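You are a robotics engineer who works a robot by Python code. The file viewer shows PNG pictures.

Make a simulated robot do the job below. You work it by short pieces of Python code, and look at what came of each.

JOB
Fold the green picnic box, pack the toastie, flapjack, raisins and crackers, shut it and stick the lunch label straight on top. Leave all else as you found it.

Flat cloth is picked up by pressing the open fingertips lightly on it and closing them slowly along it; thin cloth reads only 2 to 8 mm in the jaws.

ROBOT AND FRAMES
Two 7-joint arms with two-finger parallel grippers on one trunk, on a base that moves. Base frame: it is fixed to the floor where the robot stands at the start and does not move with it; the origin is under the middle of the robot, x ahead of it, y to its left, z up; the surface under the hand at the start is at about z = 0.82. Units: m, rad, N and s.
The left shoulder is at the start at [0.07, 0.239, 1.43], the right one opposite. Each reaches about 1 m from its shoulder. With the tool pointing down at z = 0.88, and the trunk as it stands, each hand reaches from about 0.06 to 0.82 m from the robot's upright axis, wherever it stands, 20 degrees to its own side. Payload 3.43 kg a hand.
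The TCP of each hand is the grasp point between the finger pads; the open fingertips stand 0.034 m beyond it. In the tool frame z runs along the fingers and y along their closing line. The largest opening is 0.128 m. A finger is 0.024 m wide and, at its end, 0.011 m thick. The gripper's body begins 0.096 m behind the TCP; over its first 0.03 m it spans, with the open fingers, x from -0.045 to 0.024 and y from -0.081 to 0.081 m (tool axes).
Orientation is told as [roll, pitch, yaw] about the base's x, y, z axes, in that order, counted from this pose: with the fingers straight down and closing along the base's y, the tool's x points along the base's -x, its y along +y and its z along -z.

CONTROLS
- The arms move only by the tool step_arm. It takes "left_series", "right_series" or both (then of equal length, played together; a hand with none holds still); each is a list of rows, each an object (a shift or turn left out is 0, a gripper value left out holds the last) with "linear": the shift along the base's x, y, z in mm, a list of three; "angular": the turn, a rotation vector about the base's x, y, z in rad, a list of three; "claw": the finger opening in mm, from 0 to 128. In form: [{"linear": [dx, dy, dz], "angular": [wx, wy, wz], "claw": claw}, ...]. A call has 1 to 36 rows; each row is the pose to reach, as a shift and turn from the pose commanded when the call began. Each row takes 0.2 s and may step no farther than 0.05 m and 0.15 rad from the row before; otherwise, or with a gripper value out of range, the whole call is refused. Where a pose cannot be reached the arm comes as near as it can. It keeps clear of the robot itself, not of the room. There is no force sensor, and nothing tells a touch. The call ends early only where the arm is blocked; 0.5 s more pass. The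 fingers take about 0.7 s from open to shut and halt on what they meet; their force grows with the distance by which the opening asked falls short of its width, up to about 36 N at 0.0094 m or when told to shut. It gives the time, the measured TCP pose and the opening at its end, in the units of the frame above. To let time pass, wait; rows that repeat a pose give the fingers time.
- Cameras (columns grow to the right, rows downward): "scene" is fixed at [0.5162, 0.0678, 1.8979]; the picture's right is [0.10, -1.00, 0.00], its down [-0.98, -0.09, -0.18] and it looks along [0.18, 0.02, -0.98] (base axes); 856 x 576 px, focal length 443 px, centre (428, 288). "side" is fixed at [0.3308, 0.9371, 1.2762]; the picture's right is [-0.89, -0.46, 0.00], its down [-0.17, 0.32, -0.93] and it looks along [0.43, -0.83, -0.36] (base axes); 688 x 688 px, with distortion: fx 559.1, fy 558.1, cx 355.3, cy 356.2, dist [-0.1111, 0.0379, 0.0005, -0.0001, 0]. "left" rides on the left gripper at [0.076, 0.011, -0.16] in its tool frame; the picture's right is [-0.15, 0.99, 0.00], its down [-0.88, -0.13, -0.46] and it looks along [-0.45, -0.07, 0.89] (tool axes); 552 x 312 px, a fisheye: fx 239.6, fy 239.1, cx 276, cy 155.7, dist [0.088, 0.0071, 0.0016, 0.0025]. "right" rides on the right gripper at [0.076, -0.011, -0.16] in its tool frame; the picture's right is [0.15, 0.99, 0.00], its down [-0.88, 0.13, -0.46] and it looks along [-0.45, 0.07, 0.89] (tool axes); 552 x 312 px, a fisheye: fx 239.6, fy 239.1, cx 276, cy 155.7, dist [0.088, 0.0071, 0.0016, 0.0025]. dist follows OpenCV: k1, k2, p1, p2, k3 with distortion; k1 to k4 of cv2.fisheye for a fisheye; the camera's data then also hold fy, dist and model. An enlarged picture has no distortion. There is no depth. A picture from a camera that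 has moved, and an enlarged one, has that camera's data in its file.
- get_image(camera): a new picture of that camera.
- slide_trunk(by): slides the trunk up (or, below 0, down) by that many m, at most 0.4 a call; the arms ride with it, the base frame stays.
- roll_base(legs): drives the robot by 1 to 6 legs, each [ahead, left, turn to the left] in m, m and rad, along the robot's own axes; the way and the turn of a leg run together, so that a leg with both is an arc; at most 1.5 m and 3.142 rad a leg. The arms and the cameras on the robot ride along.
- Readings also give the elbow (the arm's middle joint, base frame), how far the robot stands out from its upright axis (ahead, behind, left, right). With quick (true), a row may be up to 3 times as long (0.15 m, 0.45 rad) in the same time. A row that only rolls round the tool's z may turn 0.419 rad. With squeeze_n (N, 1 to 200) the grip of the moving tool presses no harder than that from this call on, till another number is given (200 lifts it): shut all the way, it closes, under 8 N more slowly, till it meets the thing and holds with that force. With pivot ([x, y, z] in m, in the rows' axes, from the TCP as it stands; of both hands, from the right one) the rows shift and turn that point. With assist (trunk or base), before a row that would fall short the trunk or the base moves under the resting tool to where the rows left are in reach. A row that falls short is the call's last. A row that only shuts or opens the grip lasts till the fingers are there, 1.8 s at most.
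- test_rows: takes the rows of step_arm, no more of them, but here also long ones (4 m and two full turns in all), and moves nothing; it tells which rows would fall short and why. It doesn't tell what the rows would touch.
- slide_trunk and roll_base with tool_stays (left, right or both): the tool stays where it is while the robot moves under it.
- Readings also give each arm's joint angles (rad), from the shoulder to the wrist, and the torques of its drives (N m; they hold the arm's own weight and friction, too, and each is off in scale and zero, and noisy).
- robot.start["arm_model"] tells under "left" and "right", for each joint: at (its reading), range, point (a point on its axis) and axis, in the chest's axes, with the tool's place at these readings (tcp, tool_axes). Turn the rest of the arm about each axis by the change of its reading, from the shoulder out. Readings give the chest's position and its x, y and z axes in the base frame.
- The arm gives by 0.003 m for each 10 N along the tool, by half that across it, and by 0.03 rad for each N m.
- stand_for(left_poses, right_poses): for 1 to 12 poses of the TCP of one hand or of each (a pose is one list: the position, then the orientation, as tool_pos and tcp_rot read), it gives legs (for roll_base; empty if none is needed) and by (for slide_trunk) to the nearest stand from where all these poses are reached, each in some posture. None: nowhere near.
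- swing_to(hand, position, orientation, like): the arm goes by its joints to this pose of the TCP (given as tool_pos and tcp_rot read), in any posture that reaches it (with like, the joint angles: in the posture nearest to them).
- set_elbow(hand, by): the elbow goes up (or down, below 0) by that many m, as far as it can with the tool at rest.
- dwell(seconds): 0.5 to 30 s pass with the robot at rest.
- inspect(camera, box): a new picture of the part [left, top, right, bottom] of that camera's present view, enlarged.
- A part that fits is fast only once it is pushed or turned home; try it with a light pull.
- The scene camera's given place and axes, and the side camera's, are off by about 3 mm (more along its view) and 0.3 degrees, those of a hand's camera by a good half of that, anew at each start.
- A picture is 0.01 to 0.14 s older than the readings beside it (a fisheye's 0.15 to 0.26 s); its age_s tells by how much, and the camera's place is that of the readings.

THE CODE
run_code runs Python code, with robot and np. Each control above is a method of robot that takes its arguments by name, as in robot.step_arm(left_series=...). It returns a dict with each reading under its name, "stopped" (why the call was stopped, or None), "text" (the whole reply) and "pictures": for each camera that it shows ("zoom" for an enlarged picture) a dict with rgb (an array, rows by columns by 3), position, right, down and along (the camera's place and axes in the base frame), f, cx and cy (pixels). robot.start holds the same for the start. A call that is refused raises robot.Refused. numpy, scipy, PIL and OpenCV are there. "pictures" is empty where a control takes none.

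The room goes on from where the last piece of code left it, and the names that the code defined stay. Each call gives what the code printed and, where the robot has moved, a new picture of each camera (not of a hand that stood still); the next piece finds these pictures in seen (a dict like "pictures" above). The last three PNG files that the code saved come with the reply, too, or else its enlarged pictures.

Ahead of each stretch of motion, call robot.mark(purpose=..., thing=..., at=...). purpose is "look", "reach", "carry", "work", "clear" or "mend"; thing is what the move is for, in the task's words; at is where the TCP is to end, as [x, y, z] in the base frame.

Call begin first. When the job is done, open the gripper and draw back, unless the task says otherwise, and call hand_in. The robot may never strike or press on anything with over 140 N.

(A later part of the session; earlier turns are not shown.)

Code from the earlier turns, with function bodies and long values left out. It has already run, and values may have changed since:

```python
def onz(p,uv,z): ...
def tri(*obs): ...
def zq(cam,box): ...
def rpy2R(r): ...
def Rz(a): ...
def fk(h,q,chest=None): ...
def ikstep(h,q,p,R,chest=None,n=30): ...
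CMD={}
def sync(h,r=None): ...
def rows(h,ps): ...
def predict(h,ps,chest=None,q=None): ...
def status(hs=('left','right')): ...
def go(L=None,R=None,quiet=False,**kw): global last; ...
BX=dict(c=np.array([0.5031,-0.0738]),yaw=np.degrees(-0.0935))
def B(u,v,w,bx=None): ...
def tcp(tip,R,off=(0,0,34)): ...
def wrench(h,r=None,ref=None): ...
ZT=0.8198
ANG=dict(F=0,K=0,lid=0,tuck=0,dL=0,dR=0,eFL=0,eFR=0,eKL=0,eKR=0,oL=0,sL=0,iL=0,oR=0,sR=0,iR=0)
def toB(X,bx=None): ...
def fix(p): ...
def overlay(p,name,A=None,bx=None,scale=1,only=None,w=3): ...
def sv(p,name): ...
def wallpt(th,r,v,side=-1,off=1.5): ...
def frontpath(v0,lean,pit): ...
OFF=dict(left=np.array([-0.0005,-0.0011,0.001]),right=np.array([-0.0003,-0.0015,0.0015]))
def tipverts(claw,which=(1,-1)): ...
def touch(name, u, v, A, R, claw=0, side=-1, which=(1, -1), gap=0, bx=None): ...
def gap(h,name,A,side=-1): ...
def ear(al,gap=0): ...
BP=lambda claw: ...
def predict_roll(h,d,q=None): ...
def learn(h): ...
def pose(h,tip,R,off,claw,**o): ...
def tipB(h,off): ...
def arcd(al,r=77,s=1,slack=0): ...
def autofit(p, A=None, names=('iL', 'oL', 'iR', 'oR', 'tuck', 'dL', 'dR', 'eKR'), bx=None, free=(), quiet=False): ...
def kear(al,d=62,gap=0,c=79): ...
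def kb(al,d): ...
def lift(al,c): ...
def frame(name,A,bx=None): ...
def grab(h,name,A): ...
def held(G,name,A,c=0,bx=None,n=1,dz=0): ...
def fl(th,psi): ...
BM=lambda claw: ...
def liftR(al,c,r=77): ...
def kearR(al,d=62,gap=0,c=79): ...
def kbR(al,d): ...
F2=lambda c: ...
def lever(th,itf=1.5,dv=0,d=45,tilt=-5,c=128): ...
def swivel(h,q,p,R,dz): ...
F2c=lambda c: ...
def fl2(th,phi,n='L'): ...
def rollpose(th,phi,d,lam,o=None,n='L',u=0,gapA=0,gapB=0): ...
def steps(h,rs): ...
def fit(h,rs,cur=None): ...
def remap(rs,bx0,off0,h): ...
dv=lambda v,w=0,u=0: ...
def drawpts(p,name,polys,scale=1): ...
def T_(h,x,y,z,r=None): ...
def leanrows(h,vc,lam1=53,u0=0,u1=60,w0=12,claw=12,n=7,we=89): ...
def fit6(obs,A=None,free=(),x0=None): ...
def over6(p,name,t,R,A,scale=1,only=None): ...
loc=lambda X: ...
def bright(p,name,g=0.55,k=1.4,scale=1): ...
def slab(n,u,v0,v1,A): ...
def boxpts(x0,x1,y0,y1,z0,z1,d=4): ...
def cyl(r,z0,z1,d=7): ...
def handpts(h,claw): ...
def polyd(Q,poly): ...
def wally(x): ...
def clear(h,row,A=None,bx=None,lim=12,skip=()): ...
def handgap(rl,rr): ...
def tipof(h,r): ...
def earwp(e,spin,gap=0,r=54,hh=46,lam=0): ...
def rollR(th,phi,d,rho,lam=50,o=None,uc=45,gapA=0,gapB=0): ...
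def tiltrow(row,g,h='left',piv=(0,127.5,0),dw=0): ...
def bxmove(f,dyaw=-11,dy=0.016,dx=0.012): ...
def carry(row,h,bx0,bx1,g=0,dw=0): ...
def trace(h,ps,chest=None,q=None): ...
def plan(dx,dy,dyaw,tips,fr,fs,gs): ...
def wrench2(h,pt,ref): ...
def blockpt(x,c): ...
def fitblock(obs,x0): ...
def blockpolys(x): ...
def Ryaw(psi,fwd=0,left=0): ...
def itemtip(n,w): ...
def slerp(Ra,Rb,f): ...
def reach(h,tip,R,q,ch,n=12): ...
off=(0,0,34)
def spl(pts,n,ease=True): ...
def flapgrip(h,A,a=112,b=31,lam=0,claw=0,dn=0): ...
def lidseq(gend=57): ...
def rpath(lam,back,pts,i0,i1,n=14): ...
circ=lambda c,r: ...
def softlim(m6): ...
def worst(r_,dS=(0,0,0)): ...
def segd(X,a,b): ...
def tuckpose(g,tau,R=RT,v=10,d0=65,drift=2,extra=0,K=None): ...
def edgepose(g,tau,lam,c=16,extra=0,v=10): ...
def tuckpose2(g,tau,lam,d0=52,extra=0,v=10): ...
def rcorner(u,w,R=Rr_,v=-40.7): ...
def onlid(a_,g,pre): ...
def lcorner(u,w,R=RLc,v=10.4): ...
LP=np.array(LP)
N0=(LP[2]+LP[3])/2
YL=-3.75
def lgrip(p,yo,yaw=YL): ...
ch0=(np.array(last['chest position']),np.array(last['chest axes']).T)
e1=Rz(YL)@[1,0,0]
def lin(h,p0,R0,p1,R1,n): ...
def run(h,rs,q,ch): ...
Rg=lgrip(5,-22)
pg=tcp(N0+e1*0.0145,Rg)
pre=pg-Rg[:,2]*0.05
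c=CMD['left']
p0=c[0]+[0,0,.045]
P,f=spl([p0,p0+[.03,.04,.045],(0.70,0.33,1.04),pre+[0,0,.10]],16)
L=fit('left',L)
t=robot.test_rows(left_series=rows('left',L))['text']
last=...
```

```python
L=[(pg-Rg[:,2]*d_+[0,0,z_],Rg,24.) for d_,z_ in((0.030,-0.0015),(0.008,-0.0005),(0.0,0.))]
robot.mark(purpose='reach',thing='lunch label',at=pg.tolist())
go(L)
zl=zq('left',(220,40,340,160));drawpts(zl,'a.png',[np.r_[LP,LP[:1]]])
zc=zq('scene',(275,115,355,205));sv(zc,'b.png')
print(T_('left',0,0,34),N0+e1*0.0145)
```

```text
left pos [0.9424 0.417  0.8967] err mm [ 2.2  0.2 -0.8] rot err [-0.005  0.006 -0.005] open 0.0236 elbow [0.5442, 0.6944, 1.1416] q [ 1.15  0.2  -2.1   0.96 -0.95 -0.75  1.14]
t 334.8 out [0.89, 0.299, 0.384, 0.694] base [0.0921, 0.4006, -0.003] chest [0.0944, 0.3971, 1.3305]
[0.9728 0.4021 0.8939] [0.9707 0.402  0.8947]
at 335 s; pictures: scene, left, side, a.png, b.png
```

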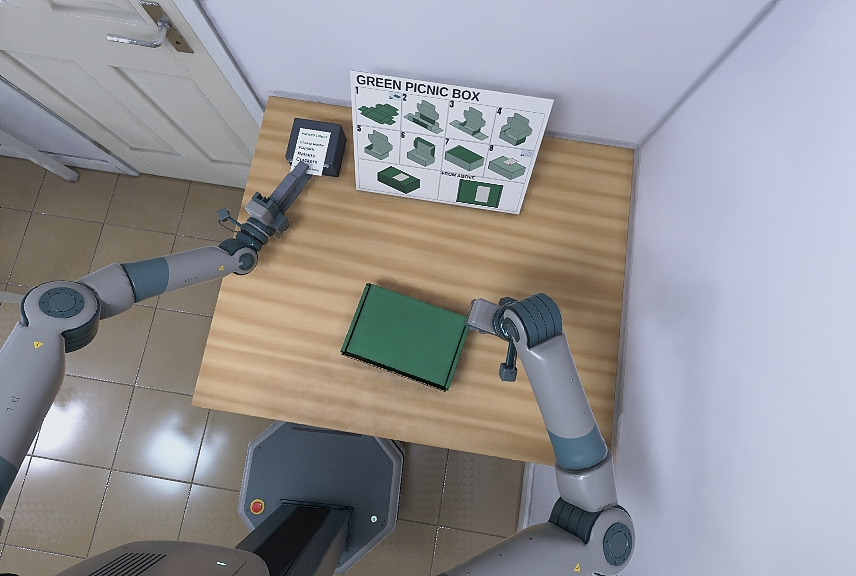

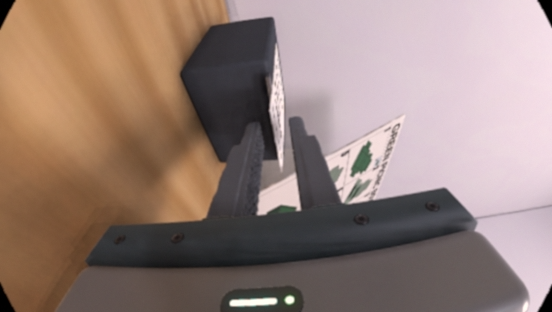

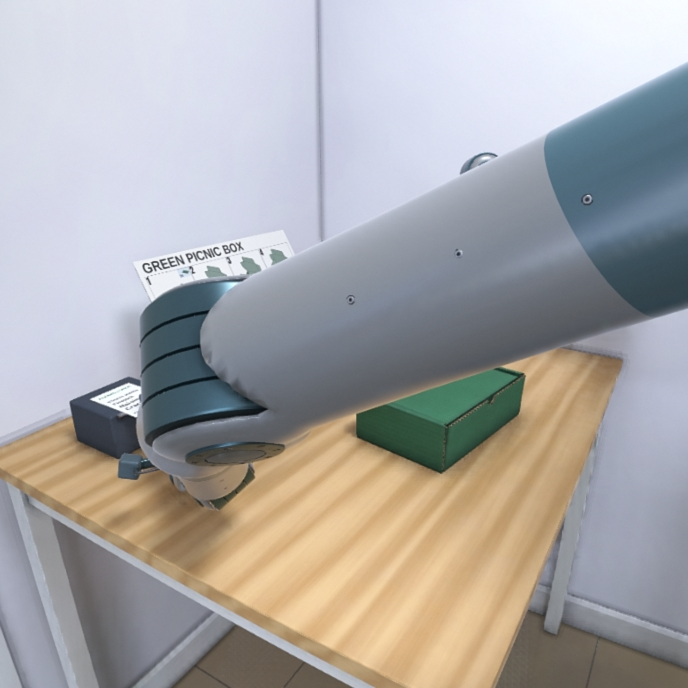

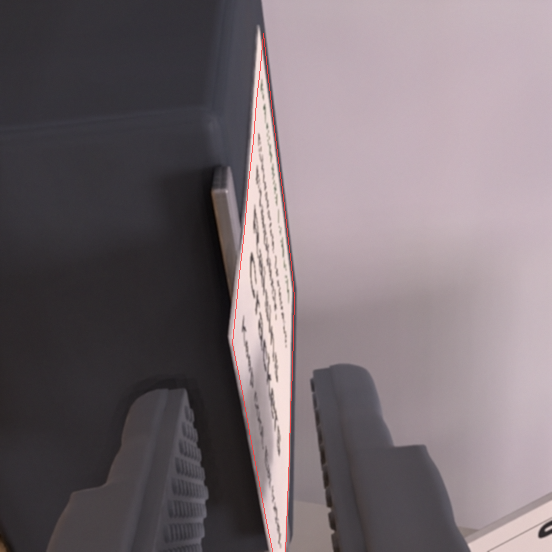

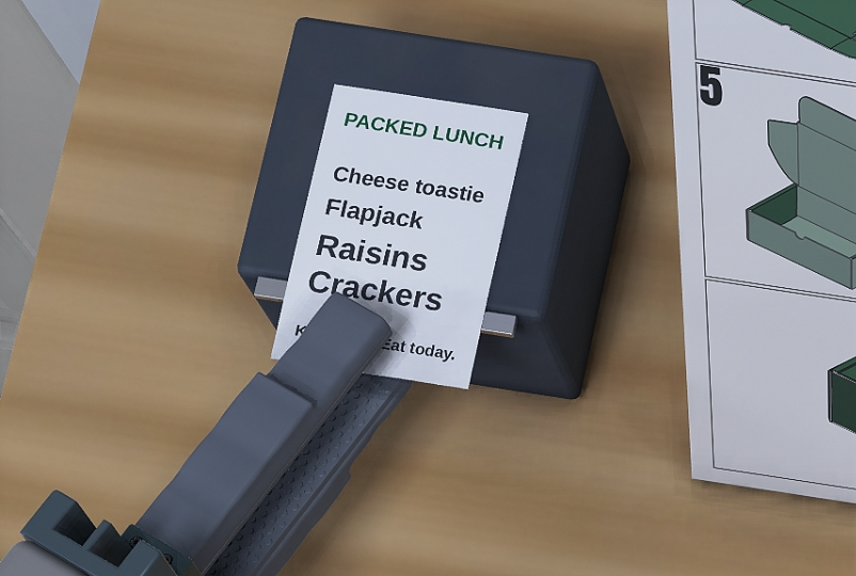

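```python
robot.mark(purpose='reach',thing='lunch label',at=pg.tolist())
go([(CMD['left'][0],Rg,0.)],squeeze_n=22)
r0=last
Hg=np.eye(4);Hg[:3,:3]=rpy2R(last['left_tcp_rot']);Hg[:3,3]=last['left_tool_pos']
zl=zq('left',(220,20,340,170));sv(zl,'c.png')
robot.mark(purpose='carry',thing='lunch label',at=tcp(B(-40,-20,96),lgrip(8,-22,BX['yaw'])).tolist())
p0=CMD['left'][0]
go([(p0-e1*d_+[0,0,z_],Rg,0.) for d_,z_ in((0.004,0.004),(0.013,0.014),(0.026,0.028))])
print(wrench('left',ref=r0))
zl=zq('left',(200,10,350,170));sv(zl,'a.png')
zc=zq('scene',(270,115,355,205));sv(zc,'b.png')
```

```text
left pos [0.9423 0.4177 0.9007] err mm [2.1 0.9 3.2] rot err [-0.002 -0.005 -0.005] open 0.0001 elbow [0.5431, 0.6915, 1.1458] q [ 1.15  0.2  -2.1   0.96 -0.95 -0.76  1.13]
t 335.7 out [0.888, 0.299, 0.384, 0.694] base [0.0921, 0.4006, -0.003] chest [0.093, 0.3981, 1.331]
left pos [0.9142 0.4193 0.9239] err mm [-0.   0.8 -1.6] rot err [-0.002  0.008 -0.   ] open 0.0001 elbow [0.5474, 0.732, 1.172] q [ 1.22  0.28 -2.11  1.2  -0.82 -0.83  0.98]
t 336.9 out [0.862, 0.299, 0.419, 0.694] base [0.092, 0.4006, -0.003] chest [0.0942, 0.3963, 1.3291]
[-6.6929  2.6456  8.2291]
at 337 s; pictures: scene, left, side, c.png, a.png, b.png
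```

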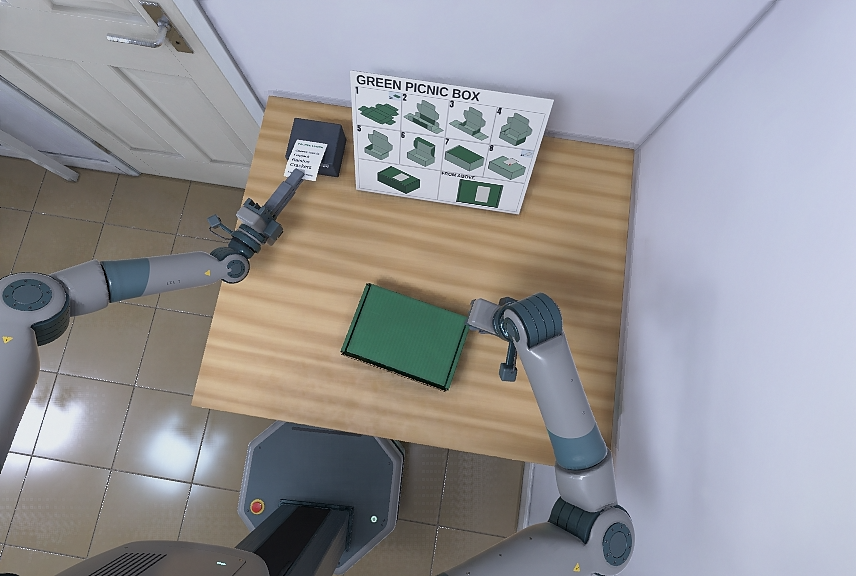

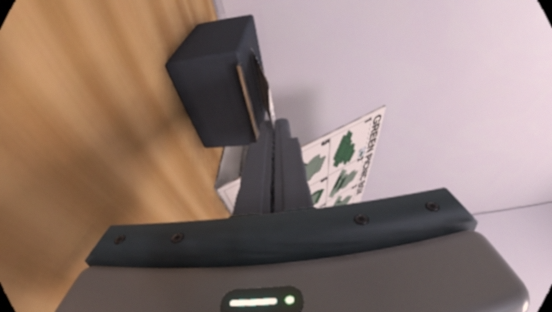

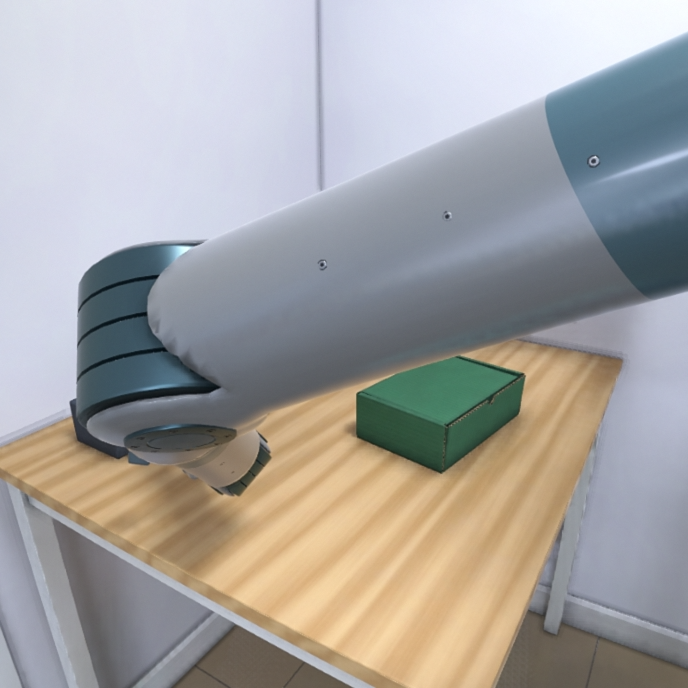

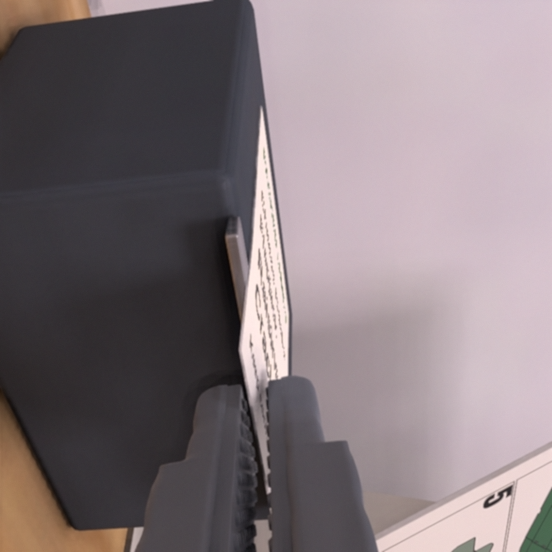

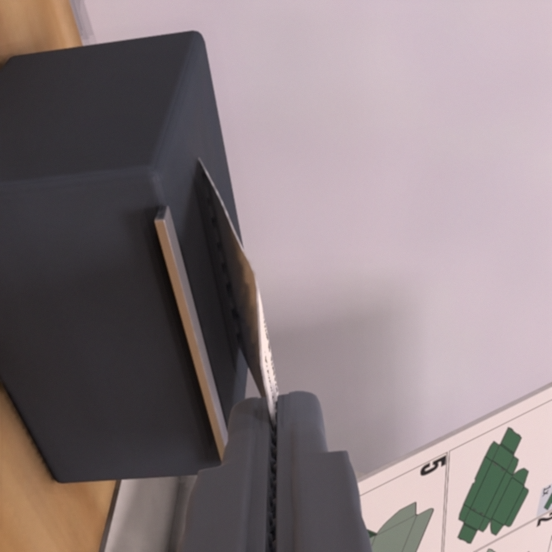

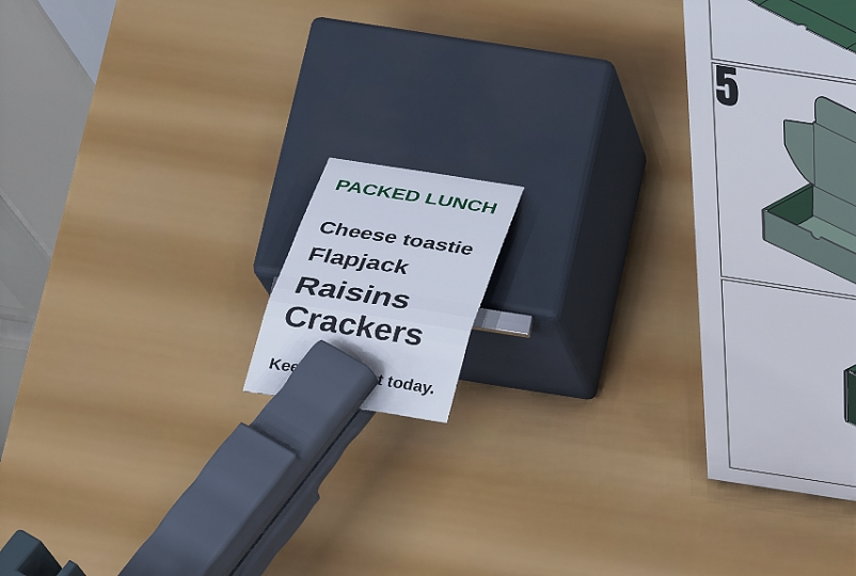

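```python
zb=zq('scene',(330,272,490,400));overlay(zb,'c.png',only=('lid','oL','oR','F','K'))
Rq=lgrip(5,-22,BX['yaw']);ph=tcp(B(-40.5,-20.4,160),Rq)
p0=CMD['left'][0]
P,f=spl([p0,p0+[-.035,0,.04],(0.77,0.36,1.0),(0.62,0.21,1.0),ph],14)
L=[(p_,slerp(Rg,Rq,f_),0.) for p_,f_ in zip(P,f)]
L=fit('left',L);print(len(L),[clear('left',r_,lim=25) for r_ in L],min(handgap(r_,CMD['right']) for r_ in L))
t=robot.test_rows(left_series=rows('left',L))['text'];print(t);predict('left',L)
if 'every row is in reach' in t:
    go(L)
    zs=zq('side',(350,290,540,470));sv(zs,'a.png')
    zc=zq('scene',(330,272,490,400));sv(zc,'b.png')
```

```text
14 [{}, {}, {}, {}, {}, {}, {}, {}, {}, {}, {}, {}, {}, {}] 138
every row is in reach
left pred q [ 1.03 -0.17 -2.13  1.84 -0.56 -1.61  0.28] err 0.0000 elbow end [0.5083 0.5335 1.1013] y range 0.533 0.77
left pos [0.5153 0.1311 0.9801] err mm [-1.7  1.9 -2.4] rot err [-0.006  0.006 -0.007] open 0.0001 elbow [0.5017, 0.5435, 1.0871] q [ 1.   -0.15 -2.1   1.85 -0.6  -1.58  0.24]
t 340.1 out [0.576, 0.299, 0.305, 0.694] base [0.0921, 0.4006, -0.003] chest [0.0937, 0.3966, 1.3284]
at 340 s; pictures: scene, left, side, c.png, a.png, b.png
```

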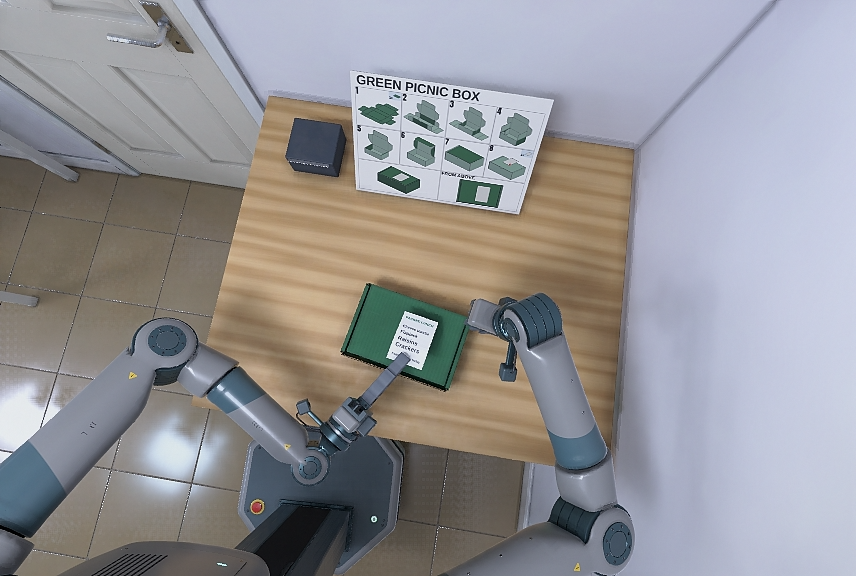

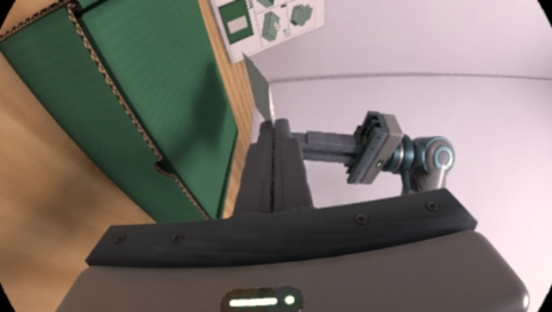

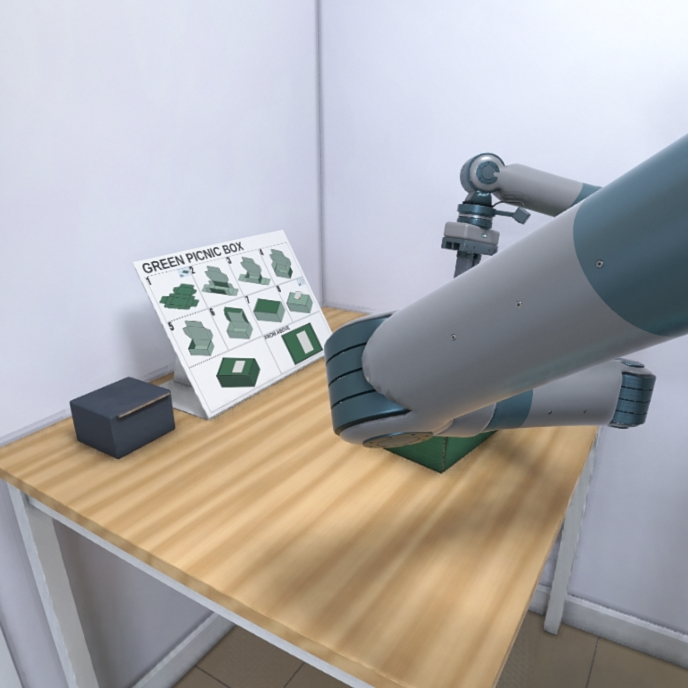

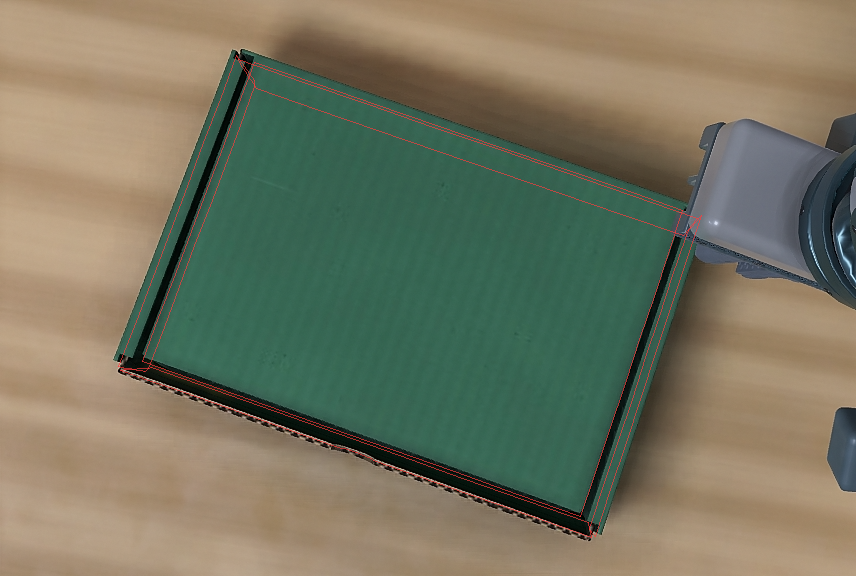

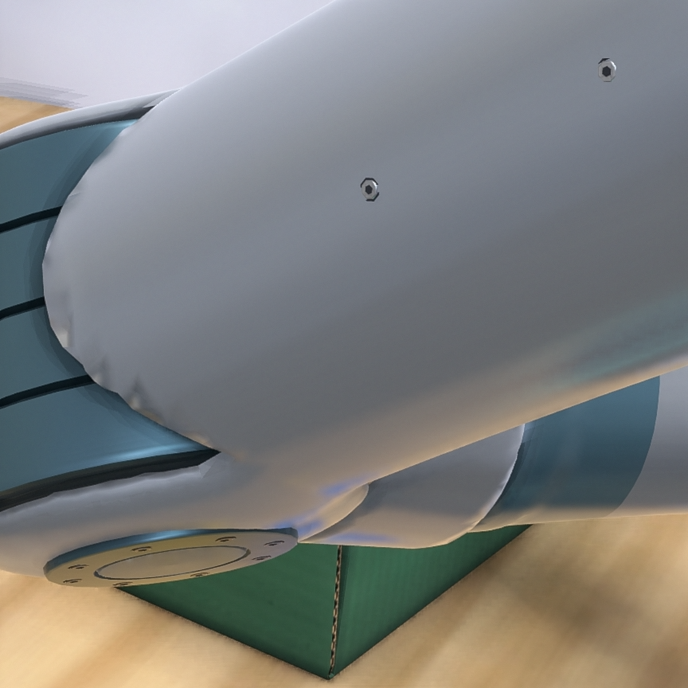

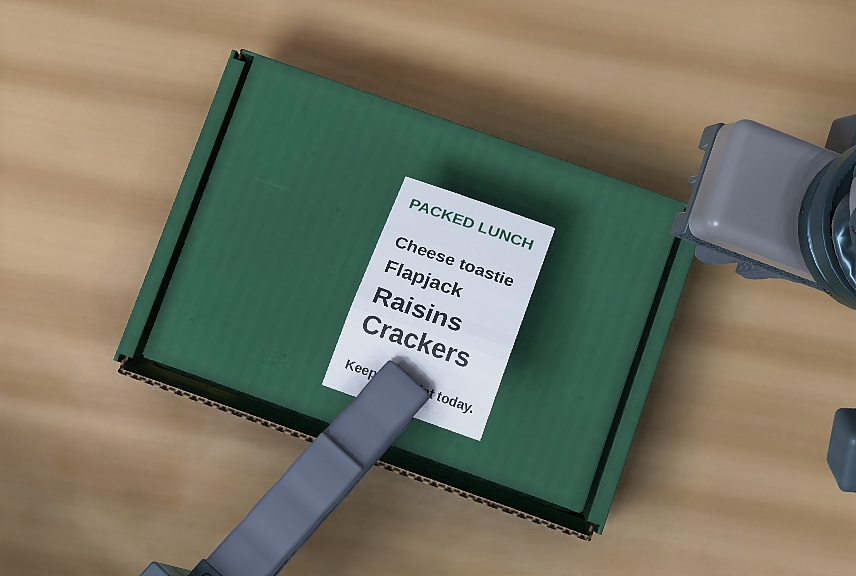

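```python
def quadfit(p,corners,inner=0.12,outer=0.88,rad=7,skip=()):
    im=p['rgb'].astype(float).sum(2);from scipy.ndimage import map_coordinates
    lines=[]
    for i in range(4):
        a_,b_=np.array(corners[i],float),np.array(corners[(i+1)%4],float);d=(b_-a_)/np.linalg.norm(b_-a_);n=np.array([-d[1],d[0]]);pts=[]
        for f in np.linspace(inner,outer,40):
            c=a_+(b_-a_)*f;s=np.arange(-rad,rad+.01,.25);X=c+s[:,None]*n;v=map_coordinates(im,[X[:,1],X[:,0]],order=1);g=np.abs(np.gradient(v));k=g.argmax();m=slice(max(0,k-5),k+6)
            pts.append(c+n*(s[m]*g[m]).sum()/g[m].sum())
        pts=np.array(pts);keep=np.ones(len(pts),bool)
        for it in range(4):
            t_=(pts-a_)@d;o=(pts-a_)@n;co=np.polyfit(t_[keep],o[keep],1);r=o-np.polyval(co,t_);keep=np.abs(r)<max(0.4,np.percentile(np.abs(r),60))
        lines.append((a_+n*co[1],d+n*co[0]))
    out=[]
    for i in range(4):
        (p1,d1),(p2,d2)=lines[i-1],lines[i];t_=np.linalg.solve(np.c_[d1,-d2],p2-p1);out.append(p1+d1*t_[0])
    return np.array(out)
lq=quadfit(zb,[(254,54),(683,206),(583,514),(143,356)],rad=5,inner=0.08,outer=0.8);print(lq)
LID=np.array([onz(fix(zb),c_,ZT+w_/1000) for c_,w_ in zip(lq,(81,81,77.5,77.5))]).reshape(4,3);print(toB(LID).round(1))
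for i,j,k in((3,0,0),(2,1,0),(1,0,-90),(2,3,-90)):
    d=LID[j]-LID[i];print('edge yaw',np.degrees(np.arctan2(d[1],d[0]))+k,np.linalg.norm(d))
zl=zq('left',(220,40,320,140));sv(zl,'a.png')
print(tipB('left',off))
```

```text
[[255.3032  52.4536]
 [685.7597 202.8428]
 [580.9856 512.8911]
 [141.4956 355.5173]]
[[  87.6  116.1   81. ]
 [  86.5 -115.    81. ]
 [ -74.9 -114.4   77.5]
 [ -74.2  116.5   77.5]]
edge yaw -13.784518765276221 0.16189044773837466
edge yaw -13.84240974015409 0.16141386402726227
edge yaw -13.927613878618999 0.23111897723745445
edge yaw -13.80943530278681 0.23095522600654306
[-42.685  -19.223  157.4905]
at 340 s; pictures: a.png
```

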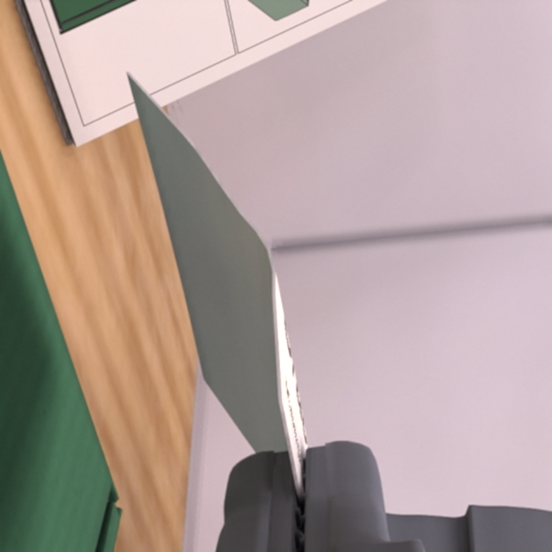

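```python
lq2=quadfit(zc,[(405,177),(555,227),(481,440),(322,385)],rad=5,inner=0.04,outer=0.96);print(lq2)
BL=dict(c=LID.mean(0)[:2],yaw=-13.84)
for c_,h_ in((lq2[0],(128,72)),(lq2[1],(204,374)),(lq2[3],(274,272))):
    X,e=tri((fix(zc),c_),(zl,h_));print(toB(X,BL).round(1),np.round(e,4))
def pairz(a_,b_):
    from scipy.optimize import brentq
    f=lambda z:np.linalg.norm(onz(fix(zc),a_,z)-onz(fix(zc),b_,z))-0.0761*(0.23104/0.23104)
    z=brentq(f,0.85,1.1);A_,B_=onz(fix(zc),a_,z)[0],onz(fix(zc),b_,z)[0];return A_,B_
for i,j in((0,1),(3,2)):
    A_,B_=pairz(lq2[i],lq2[j]);d=A_-B_;print(toB(A_,BL).round(1),toB(B_,BL).round(1),'yaw',np.degrees(np.arctan2(d[1],d[0]))-90)
print(toB(T_('left',0,0,34),BL), BL, BX['c'])
```

```text
[[404.6043 175.0791]
 [554.7399 227.207 ]
 [479.2613 440.5239]
 [319.0163 383.4873]]
[ 42.3  18.1 124. ] [0.0005 0.0005]
[ 42.7 -57.9 124.3] [0.0001 0.0001]
[-59.8  25.8 160.5] [0.0077 0.0077]
[ 42.   18.  128.8] [ 42.2 -58.1 128.8] yaw -13.701525406372667
[-63.9  18.  174.2] [-63.8 -58.1 174.2] yaw -13.75910162377346
[-48.8771 -20.1929 157.4905] {'c': array([0.5949, 0.119 ]), 'yaw': -13.84} [0.5887 0.1197]
at 340 s; pictures: none, as the robot has not moved
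```

```python
BX0=dict(BX);BX['c']=BX['c']+ (Rz(BX['yaw'])@[0.0015,0.0008,0])[:2];BX['yaw']=-13.84;ANG.update(K=86.7,lid=94.5,tuck=86)
bl=lambda u,v,w:B(u,v,w,bx=BL)
learn('left');OFF['left']=OFF['left']*[0.8,0.8,0.5]
Rq5=lgrip(5,-22,BX0['yaw']-0.14);Rq9=lgrip(8,-22,BX0['yaw']-0.14)
L=[(tcp(bl(u,-20.6,w),R_)-OFF['left'],R_,0.) for u,w,R_ in((-42,146,Rq5),(-35.5,128,Rq5),(-34.7,116,Rq5),(-36,107,slerp(Rq5,Rq9,.5)),(-38,99,Rq9),(-38.6,96.5,Rq9))]
for r_ in L[-2:]: print(clear('left',r_,lim=15))
Rv2=Ryaw(-13.84);OFF['right']=np.zeros(3)
c=CMD['right'];t0=toB(c[0]+c[1][:,2]*.034,BL)
P,f=spl([t0,(52,-80,132),(45,-30,112),(44,-20.4,95)],6)
Rw=[]
for p_,f_ in zip(P,f):
    R_=slerp(c[1],Rv2,min(1,f_*1.1));Rw.append((tcp(bl(*p_),R_),R_,10+26*f_))
print([handgap(a_,b_) for a_,b_ in zip(L,Rw)],steps('right',Rw))
t=robot.test_rows(left_series=rows('left',L),right_series=rows('right',Rw))['text'];print(t);predict('right',Rw);predict('left',L)
if 'every row is in reach' in t:
    robot.mark(purpose='carry',thing='lunch label',at=L[-1][0].tolist())
    go(L,Rw)
    tgt=[bl(56.9,17.6,80.3),bl(56.9,-58.5,80.3),bl(-56.9,-58.5,78),bl(-56.9,17.6,78),bl(56.9,17.6,80.3)]
    zr=zq('right',(180,0,380,160));drawpts(zr,'a.png',[tgt])
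    zc=zq('scene',(330,272,490,400));drawpts(zc,'b.png',[tgt])
    zl=zq('left',(220,20,340,160));sv(zl,'c.png')
    print(toB(T_('left',0,0,34),BL),toB(T_('right',0,0,34),BL))
```

```text
{'f-/F': 8.2, 'f-/lid': 7.9, 'f-/tuck': 9.9}
{'f-/F': 5.6, 'f-/lid': 5.4, 'f-/tuck': 7.3}
[123, 97, 80, 68, 67, 68] [(np.float64(15.6), 0.026), (np.float64(28.9), 0.047), (np.float64(30.4), 0.047), (np.float64(30.2), 0.047), (np.float64(23.4), 0.04), (np.float64(14.0), 0.003)]
every row is in reach
right pred q [ 0.7   0.76 -0.72  1.91  1.04 -1.89  1.04] err 0.0000 elbow end [ 0.3853 -0.1235  1.0947] y range -0.201 -0.124
left pred q [ 0.94 -0.15 -2.14  1.7  -0.6  -1.48  0.33] err 0.0002 elbow end [0.4872 0.5442 1.0683] y range 0.543 0.544
left pos [0.526  0.1275 0.9214] err mm [-0.6  1.  -0.5] rot err [-0.001  0.006 -0.004] open 0.0001 elbow [0.4877, 0.5475, 1.0661] q [ 0.93 -0.14 -2.13  1.71 -0.61 -1.48  0.32]
right pos [0.6345 0.0874 0.9474] err mm [ 1.7 -1.3 -1.4] rot err [ 0.     0.002 -0.003] open 0.0357 elbow [0.3938, -0.1446, 1.1323] q [ 0.81  0.84 -0.9   1.92  1.13 -1.77  1.11]
t 342.1 out [0.602, 0.299, 0.305, 0.63] base [0.0921, 0.4006, -0.003] chest [0.094, 0.3965, 1.328]
[-37.8154 -21.0973  97.0719] [ 45.909  -21.2261  93.6001]
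at 342 s; pictures: scene, right, left, side, a.png, b.png, c.png
```

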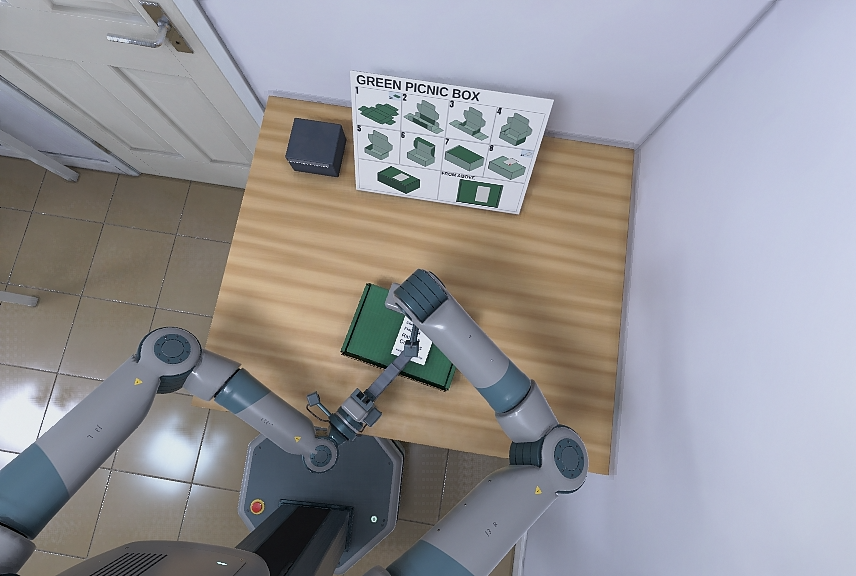

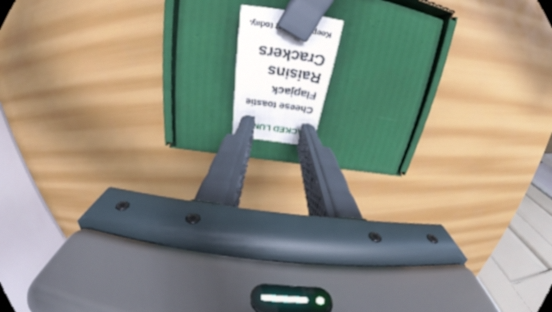

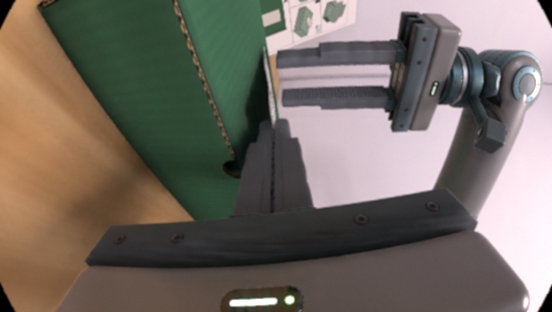

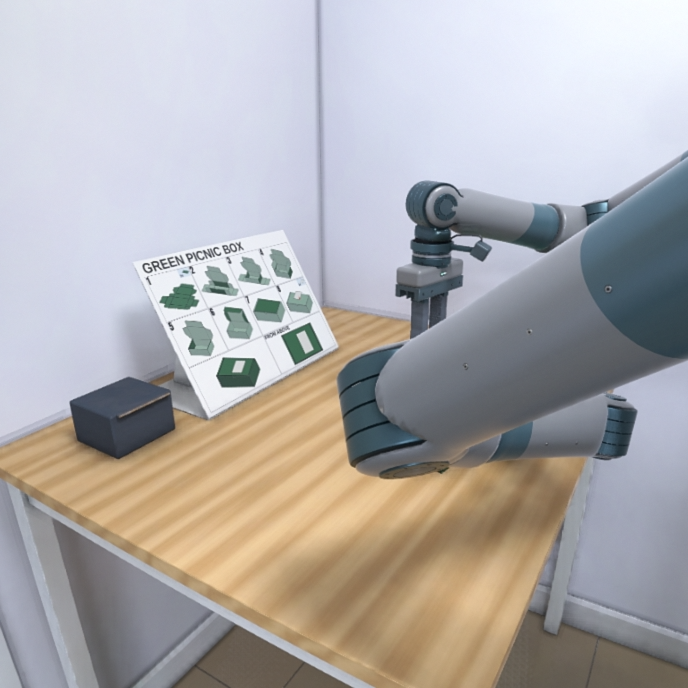

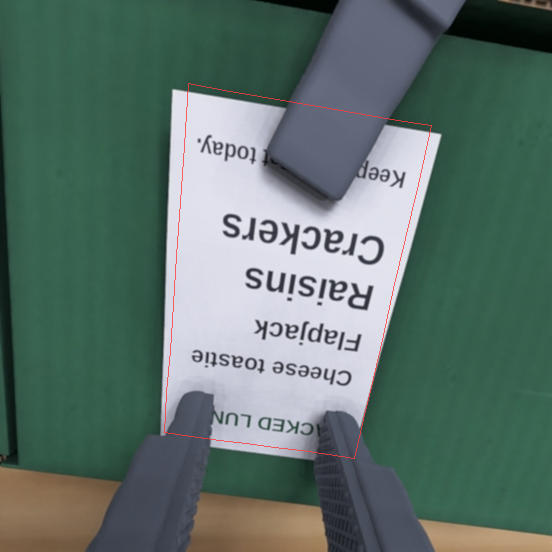

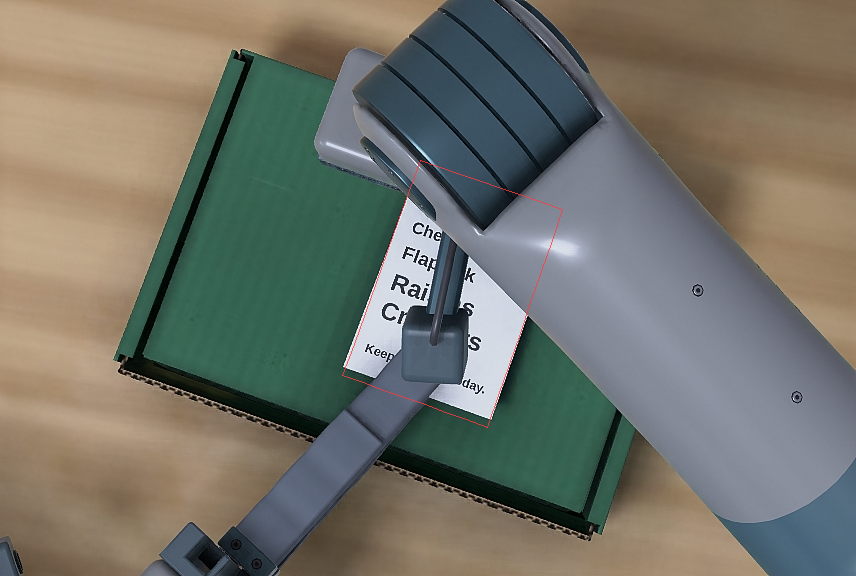

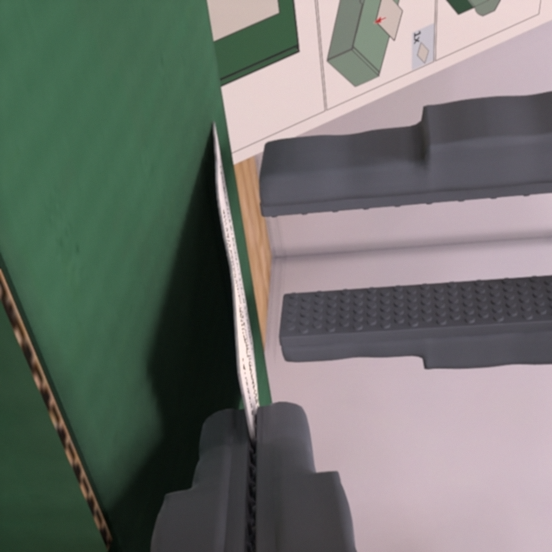

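```python
learn('right');OFF['right'][2]=0
Rw=[(tcp(bl(43.5,-20.4,w),Rv2)-OFF['right'],Rv2,36.) for w in(84,78.5,75.5)]
robot.mark(purpose='work',thing='lunch label',at=Rw[-1][0].tolist())
ref=last;go(None,Rw);print(wrench('right',ref=ref),toB(T_('right',0,0,34),BL))
c=CMD['left']
robot.mark(purpose='clear',thing='lunch label',at=(c[0]+dv(25,12,-75)).tolist())
go([(c[0]+[0,0,.001],c[1],7.)],squeeze_n=200)
zl=zq('left',(220,20,340,160));sv(zl,'c.png')
go([(c[0]+dv(v_,w_,u_),c[1],7.) for u_,v_,w_ in((-10,2,1.5),(-30,8,3),(-55,18,7),(-75,25,12))])
zr=zq('right',(180,0,380,160));drawpts(zr,'a.png',[tgt])
zl=zq('left',(200,20,340,180));sv(zl,'b.png')
```

```text
right pos [0.6298 0.0902 0.9346] err mm [-0.8  0.1  5.3] rot err [-0.001 -0.001 -0.004] open 0.0357 elbow [0.3895, -0.1426, 1.1262] q [ 0.78  0.84 -0.91  1.92  1.1  -1.75  1.1 ]
t 343.1 out [0.597, 0.299, 0.305, 0.629] base [0.0921, 0.4006, -0.003] chest [0.0928, 0.397, 1.3287]
[  2.8235   0.6894 -16.2736] [ 40.7776 -19.6661  80.8   ]
left pos [0.5268 0.1266 0.9222] err mm [ 0.2  0.1 -0.7] rot err [ 0.003  0.004 -0.003] open 0.0066 elbow [0.4876, 0.547, 1.0676] q [ 0.94 -0.14 -2.13  1.71 -0.6  -1.48  0.32]
t 344.5 out [0.597, 0.299, 0.305, 0.629] base [0.0921, 0.4006, -0.003] chest [0.0926, 0.3972, 1.3285]
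left pos [0.4611 0.1693 0.9328] err mm [ 1.4  0.5 -1.1] rot err [ 0.     0.005 -0.002] open 0.0066 elbow [0.4693, 0.5744, 1.0383] q [ 0.85 -0.08 -2.15  1.9  -0.71 -1.62  0.2 ]
t 345.7 out [0.597, 0.299, 0.303, 0.628] base [0.0921, 0.4006, -0.003] chest [0.0917, 0.3968, 1.3295]
at 346 s; pictures: scene, right, left, side, c.png, a.png, b.png
```

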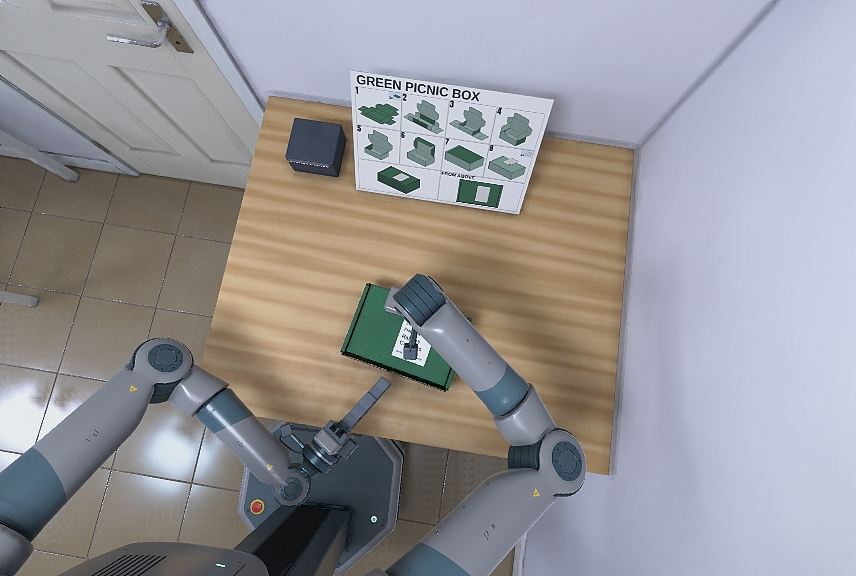

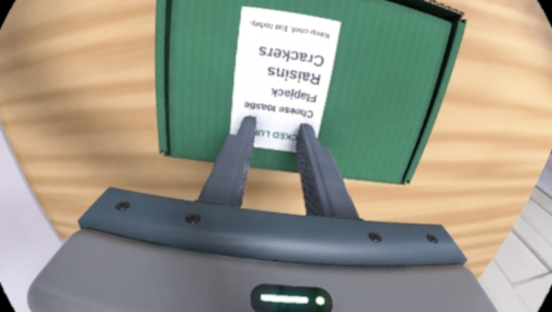

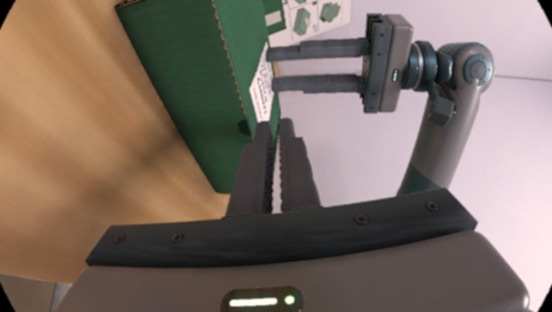

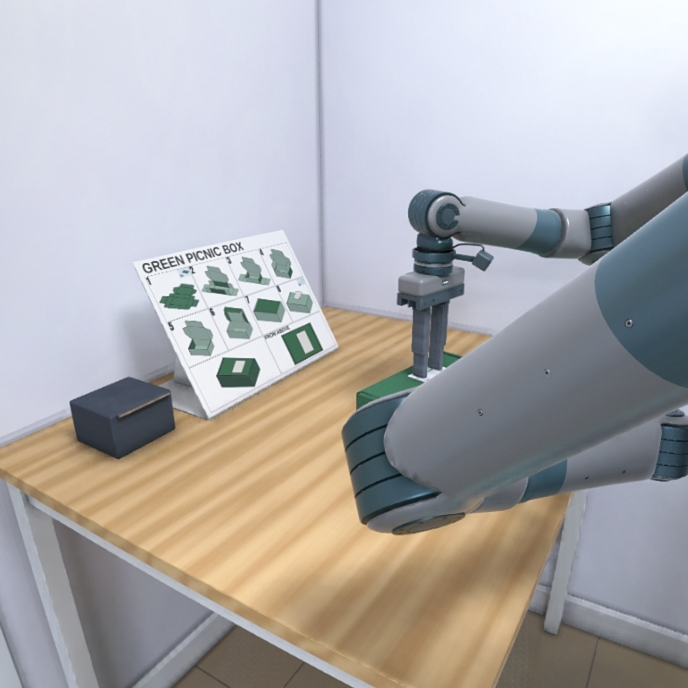

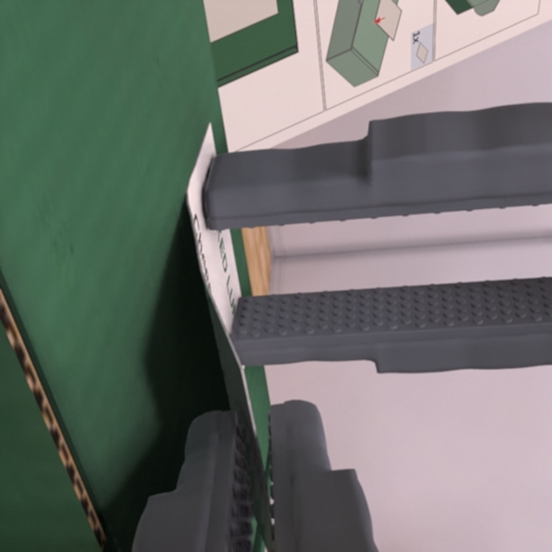

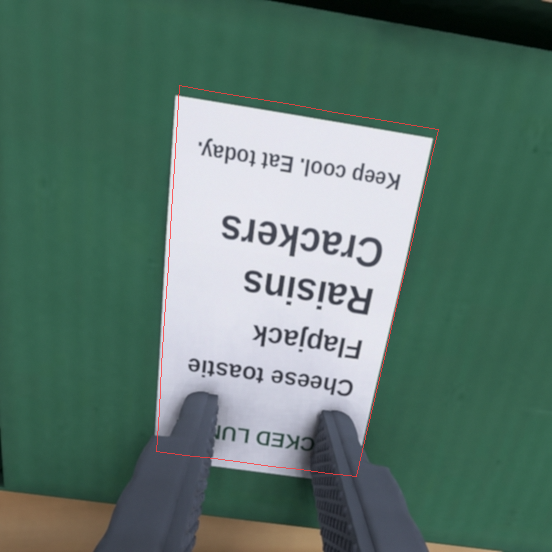

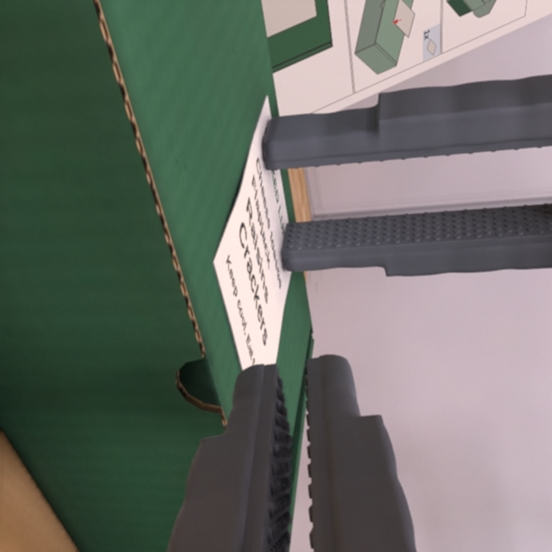

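```python
OFF['right']=np.array([-0.0005,0.,0.])
top=lambda u:80.8+(u-41)*0.022
pts=[];up=41
for u in(19,-3,-25,-44):
    pts+=[(up-2,top(up)+4),(u+1,top(u)+6),(u,top(u)-2),(u,top(u)-4.5)];up=u
pts+=[(-44,top(-44)+8),(-38,top(-44)+30)]
Rw=[(tcp(bl(u,-20.4,w),Rv2)-OFF['right'],Rv2,36.) for u,w in pts]
print(min(handgap(CMD['left'],r_) for r_ in Rw))
t=robot.test_rows(right_series=rows('right',Rw))['text'];print(t);predict('right',Rw);print(min(worst(r_,(0,0,-.1)) for r_ in Rw))
if 'every row is in reach' in t:
    robot.mark(purpose='work',thing='lunch label',at=Rw[-3][0].tolist())
    go(None,Rw)
    zl=zq('left',(230,30,320,140));sv(zl,'b.png')
    zr=zq('right',(180,60,380,220));drawpts(zr,'a.png',[tgt])
```

```text
53
every row is in reach
right pred q [ 0.74  0.89 -0.89  2.17  1.15 -1.82  1.29] err 0.0001 elbow end [ 0.363  -0.1625  1.1297] y range -0.162 -0.143
0.201
right pos [0.5538 0.1092 0.9616] err mm [ 0.1  0.9 -1.1] rot err [ 0.001  0.003 -0.005] open 0.0357 elbow [0.3669, -0.1649, 1.1385] q [ 0.75  0.92 -0.92  2.19  1.16 -1.8   1.31]
t 349.7 out [0.519, 0.299, 0.302, 0.647] base [0.0921, 0.4006, -0.003] chest [0.0937, 0.3977, 1.3293]
at 350 s; pictures: scene, right, side, b.png, a.png
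```

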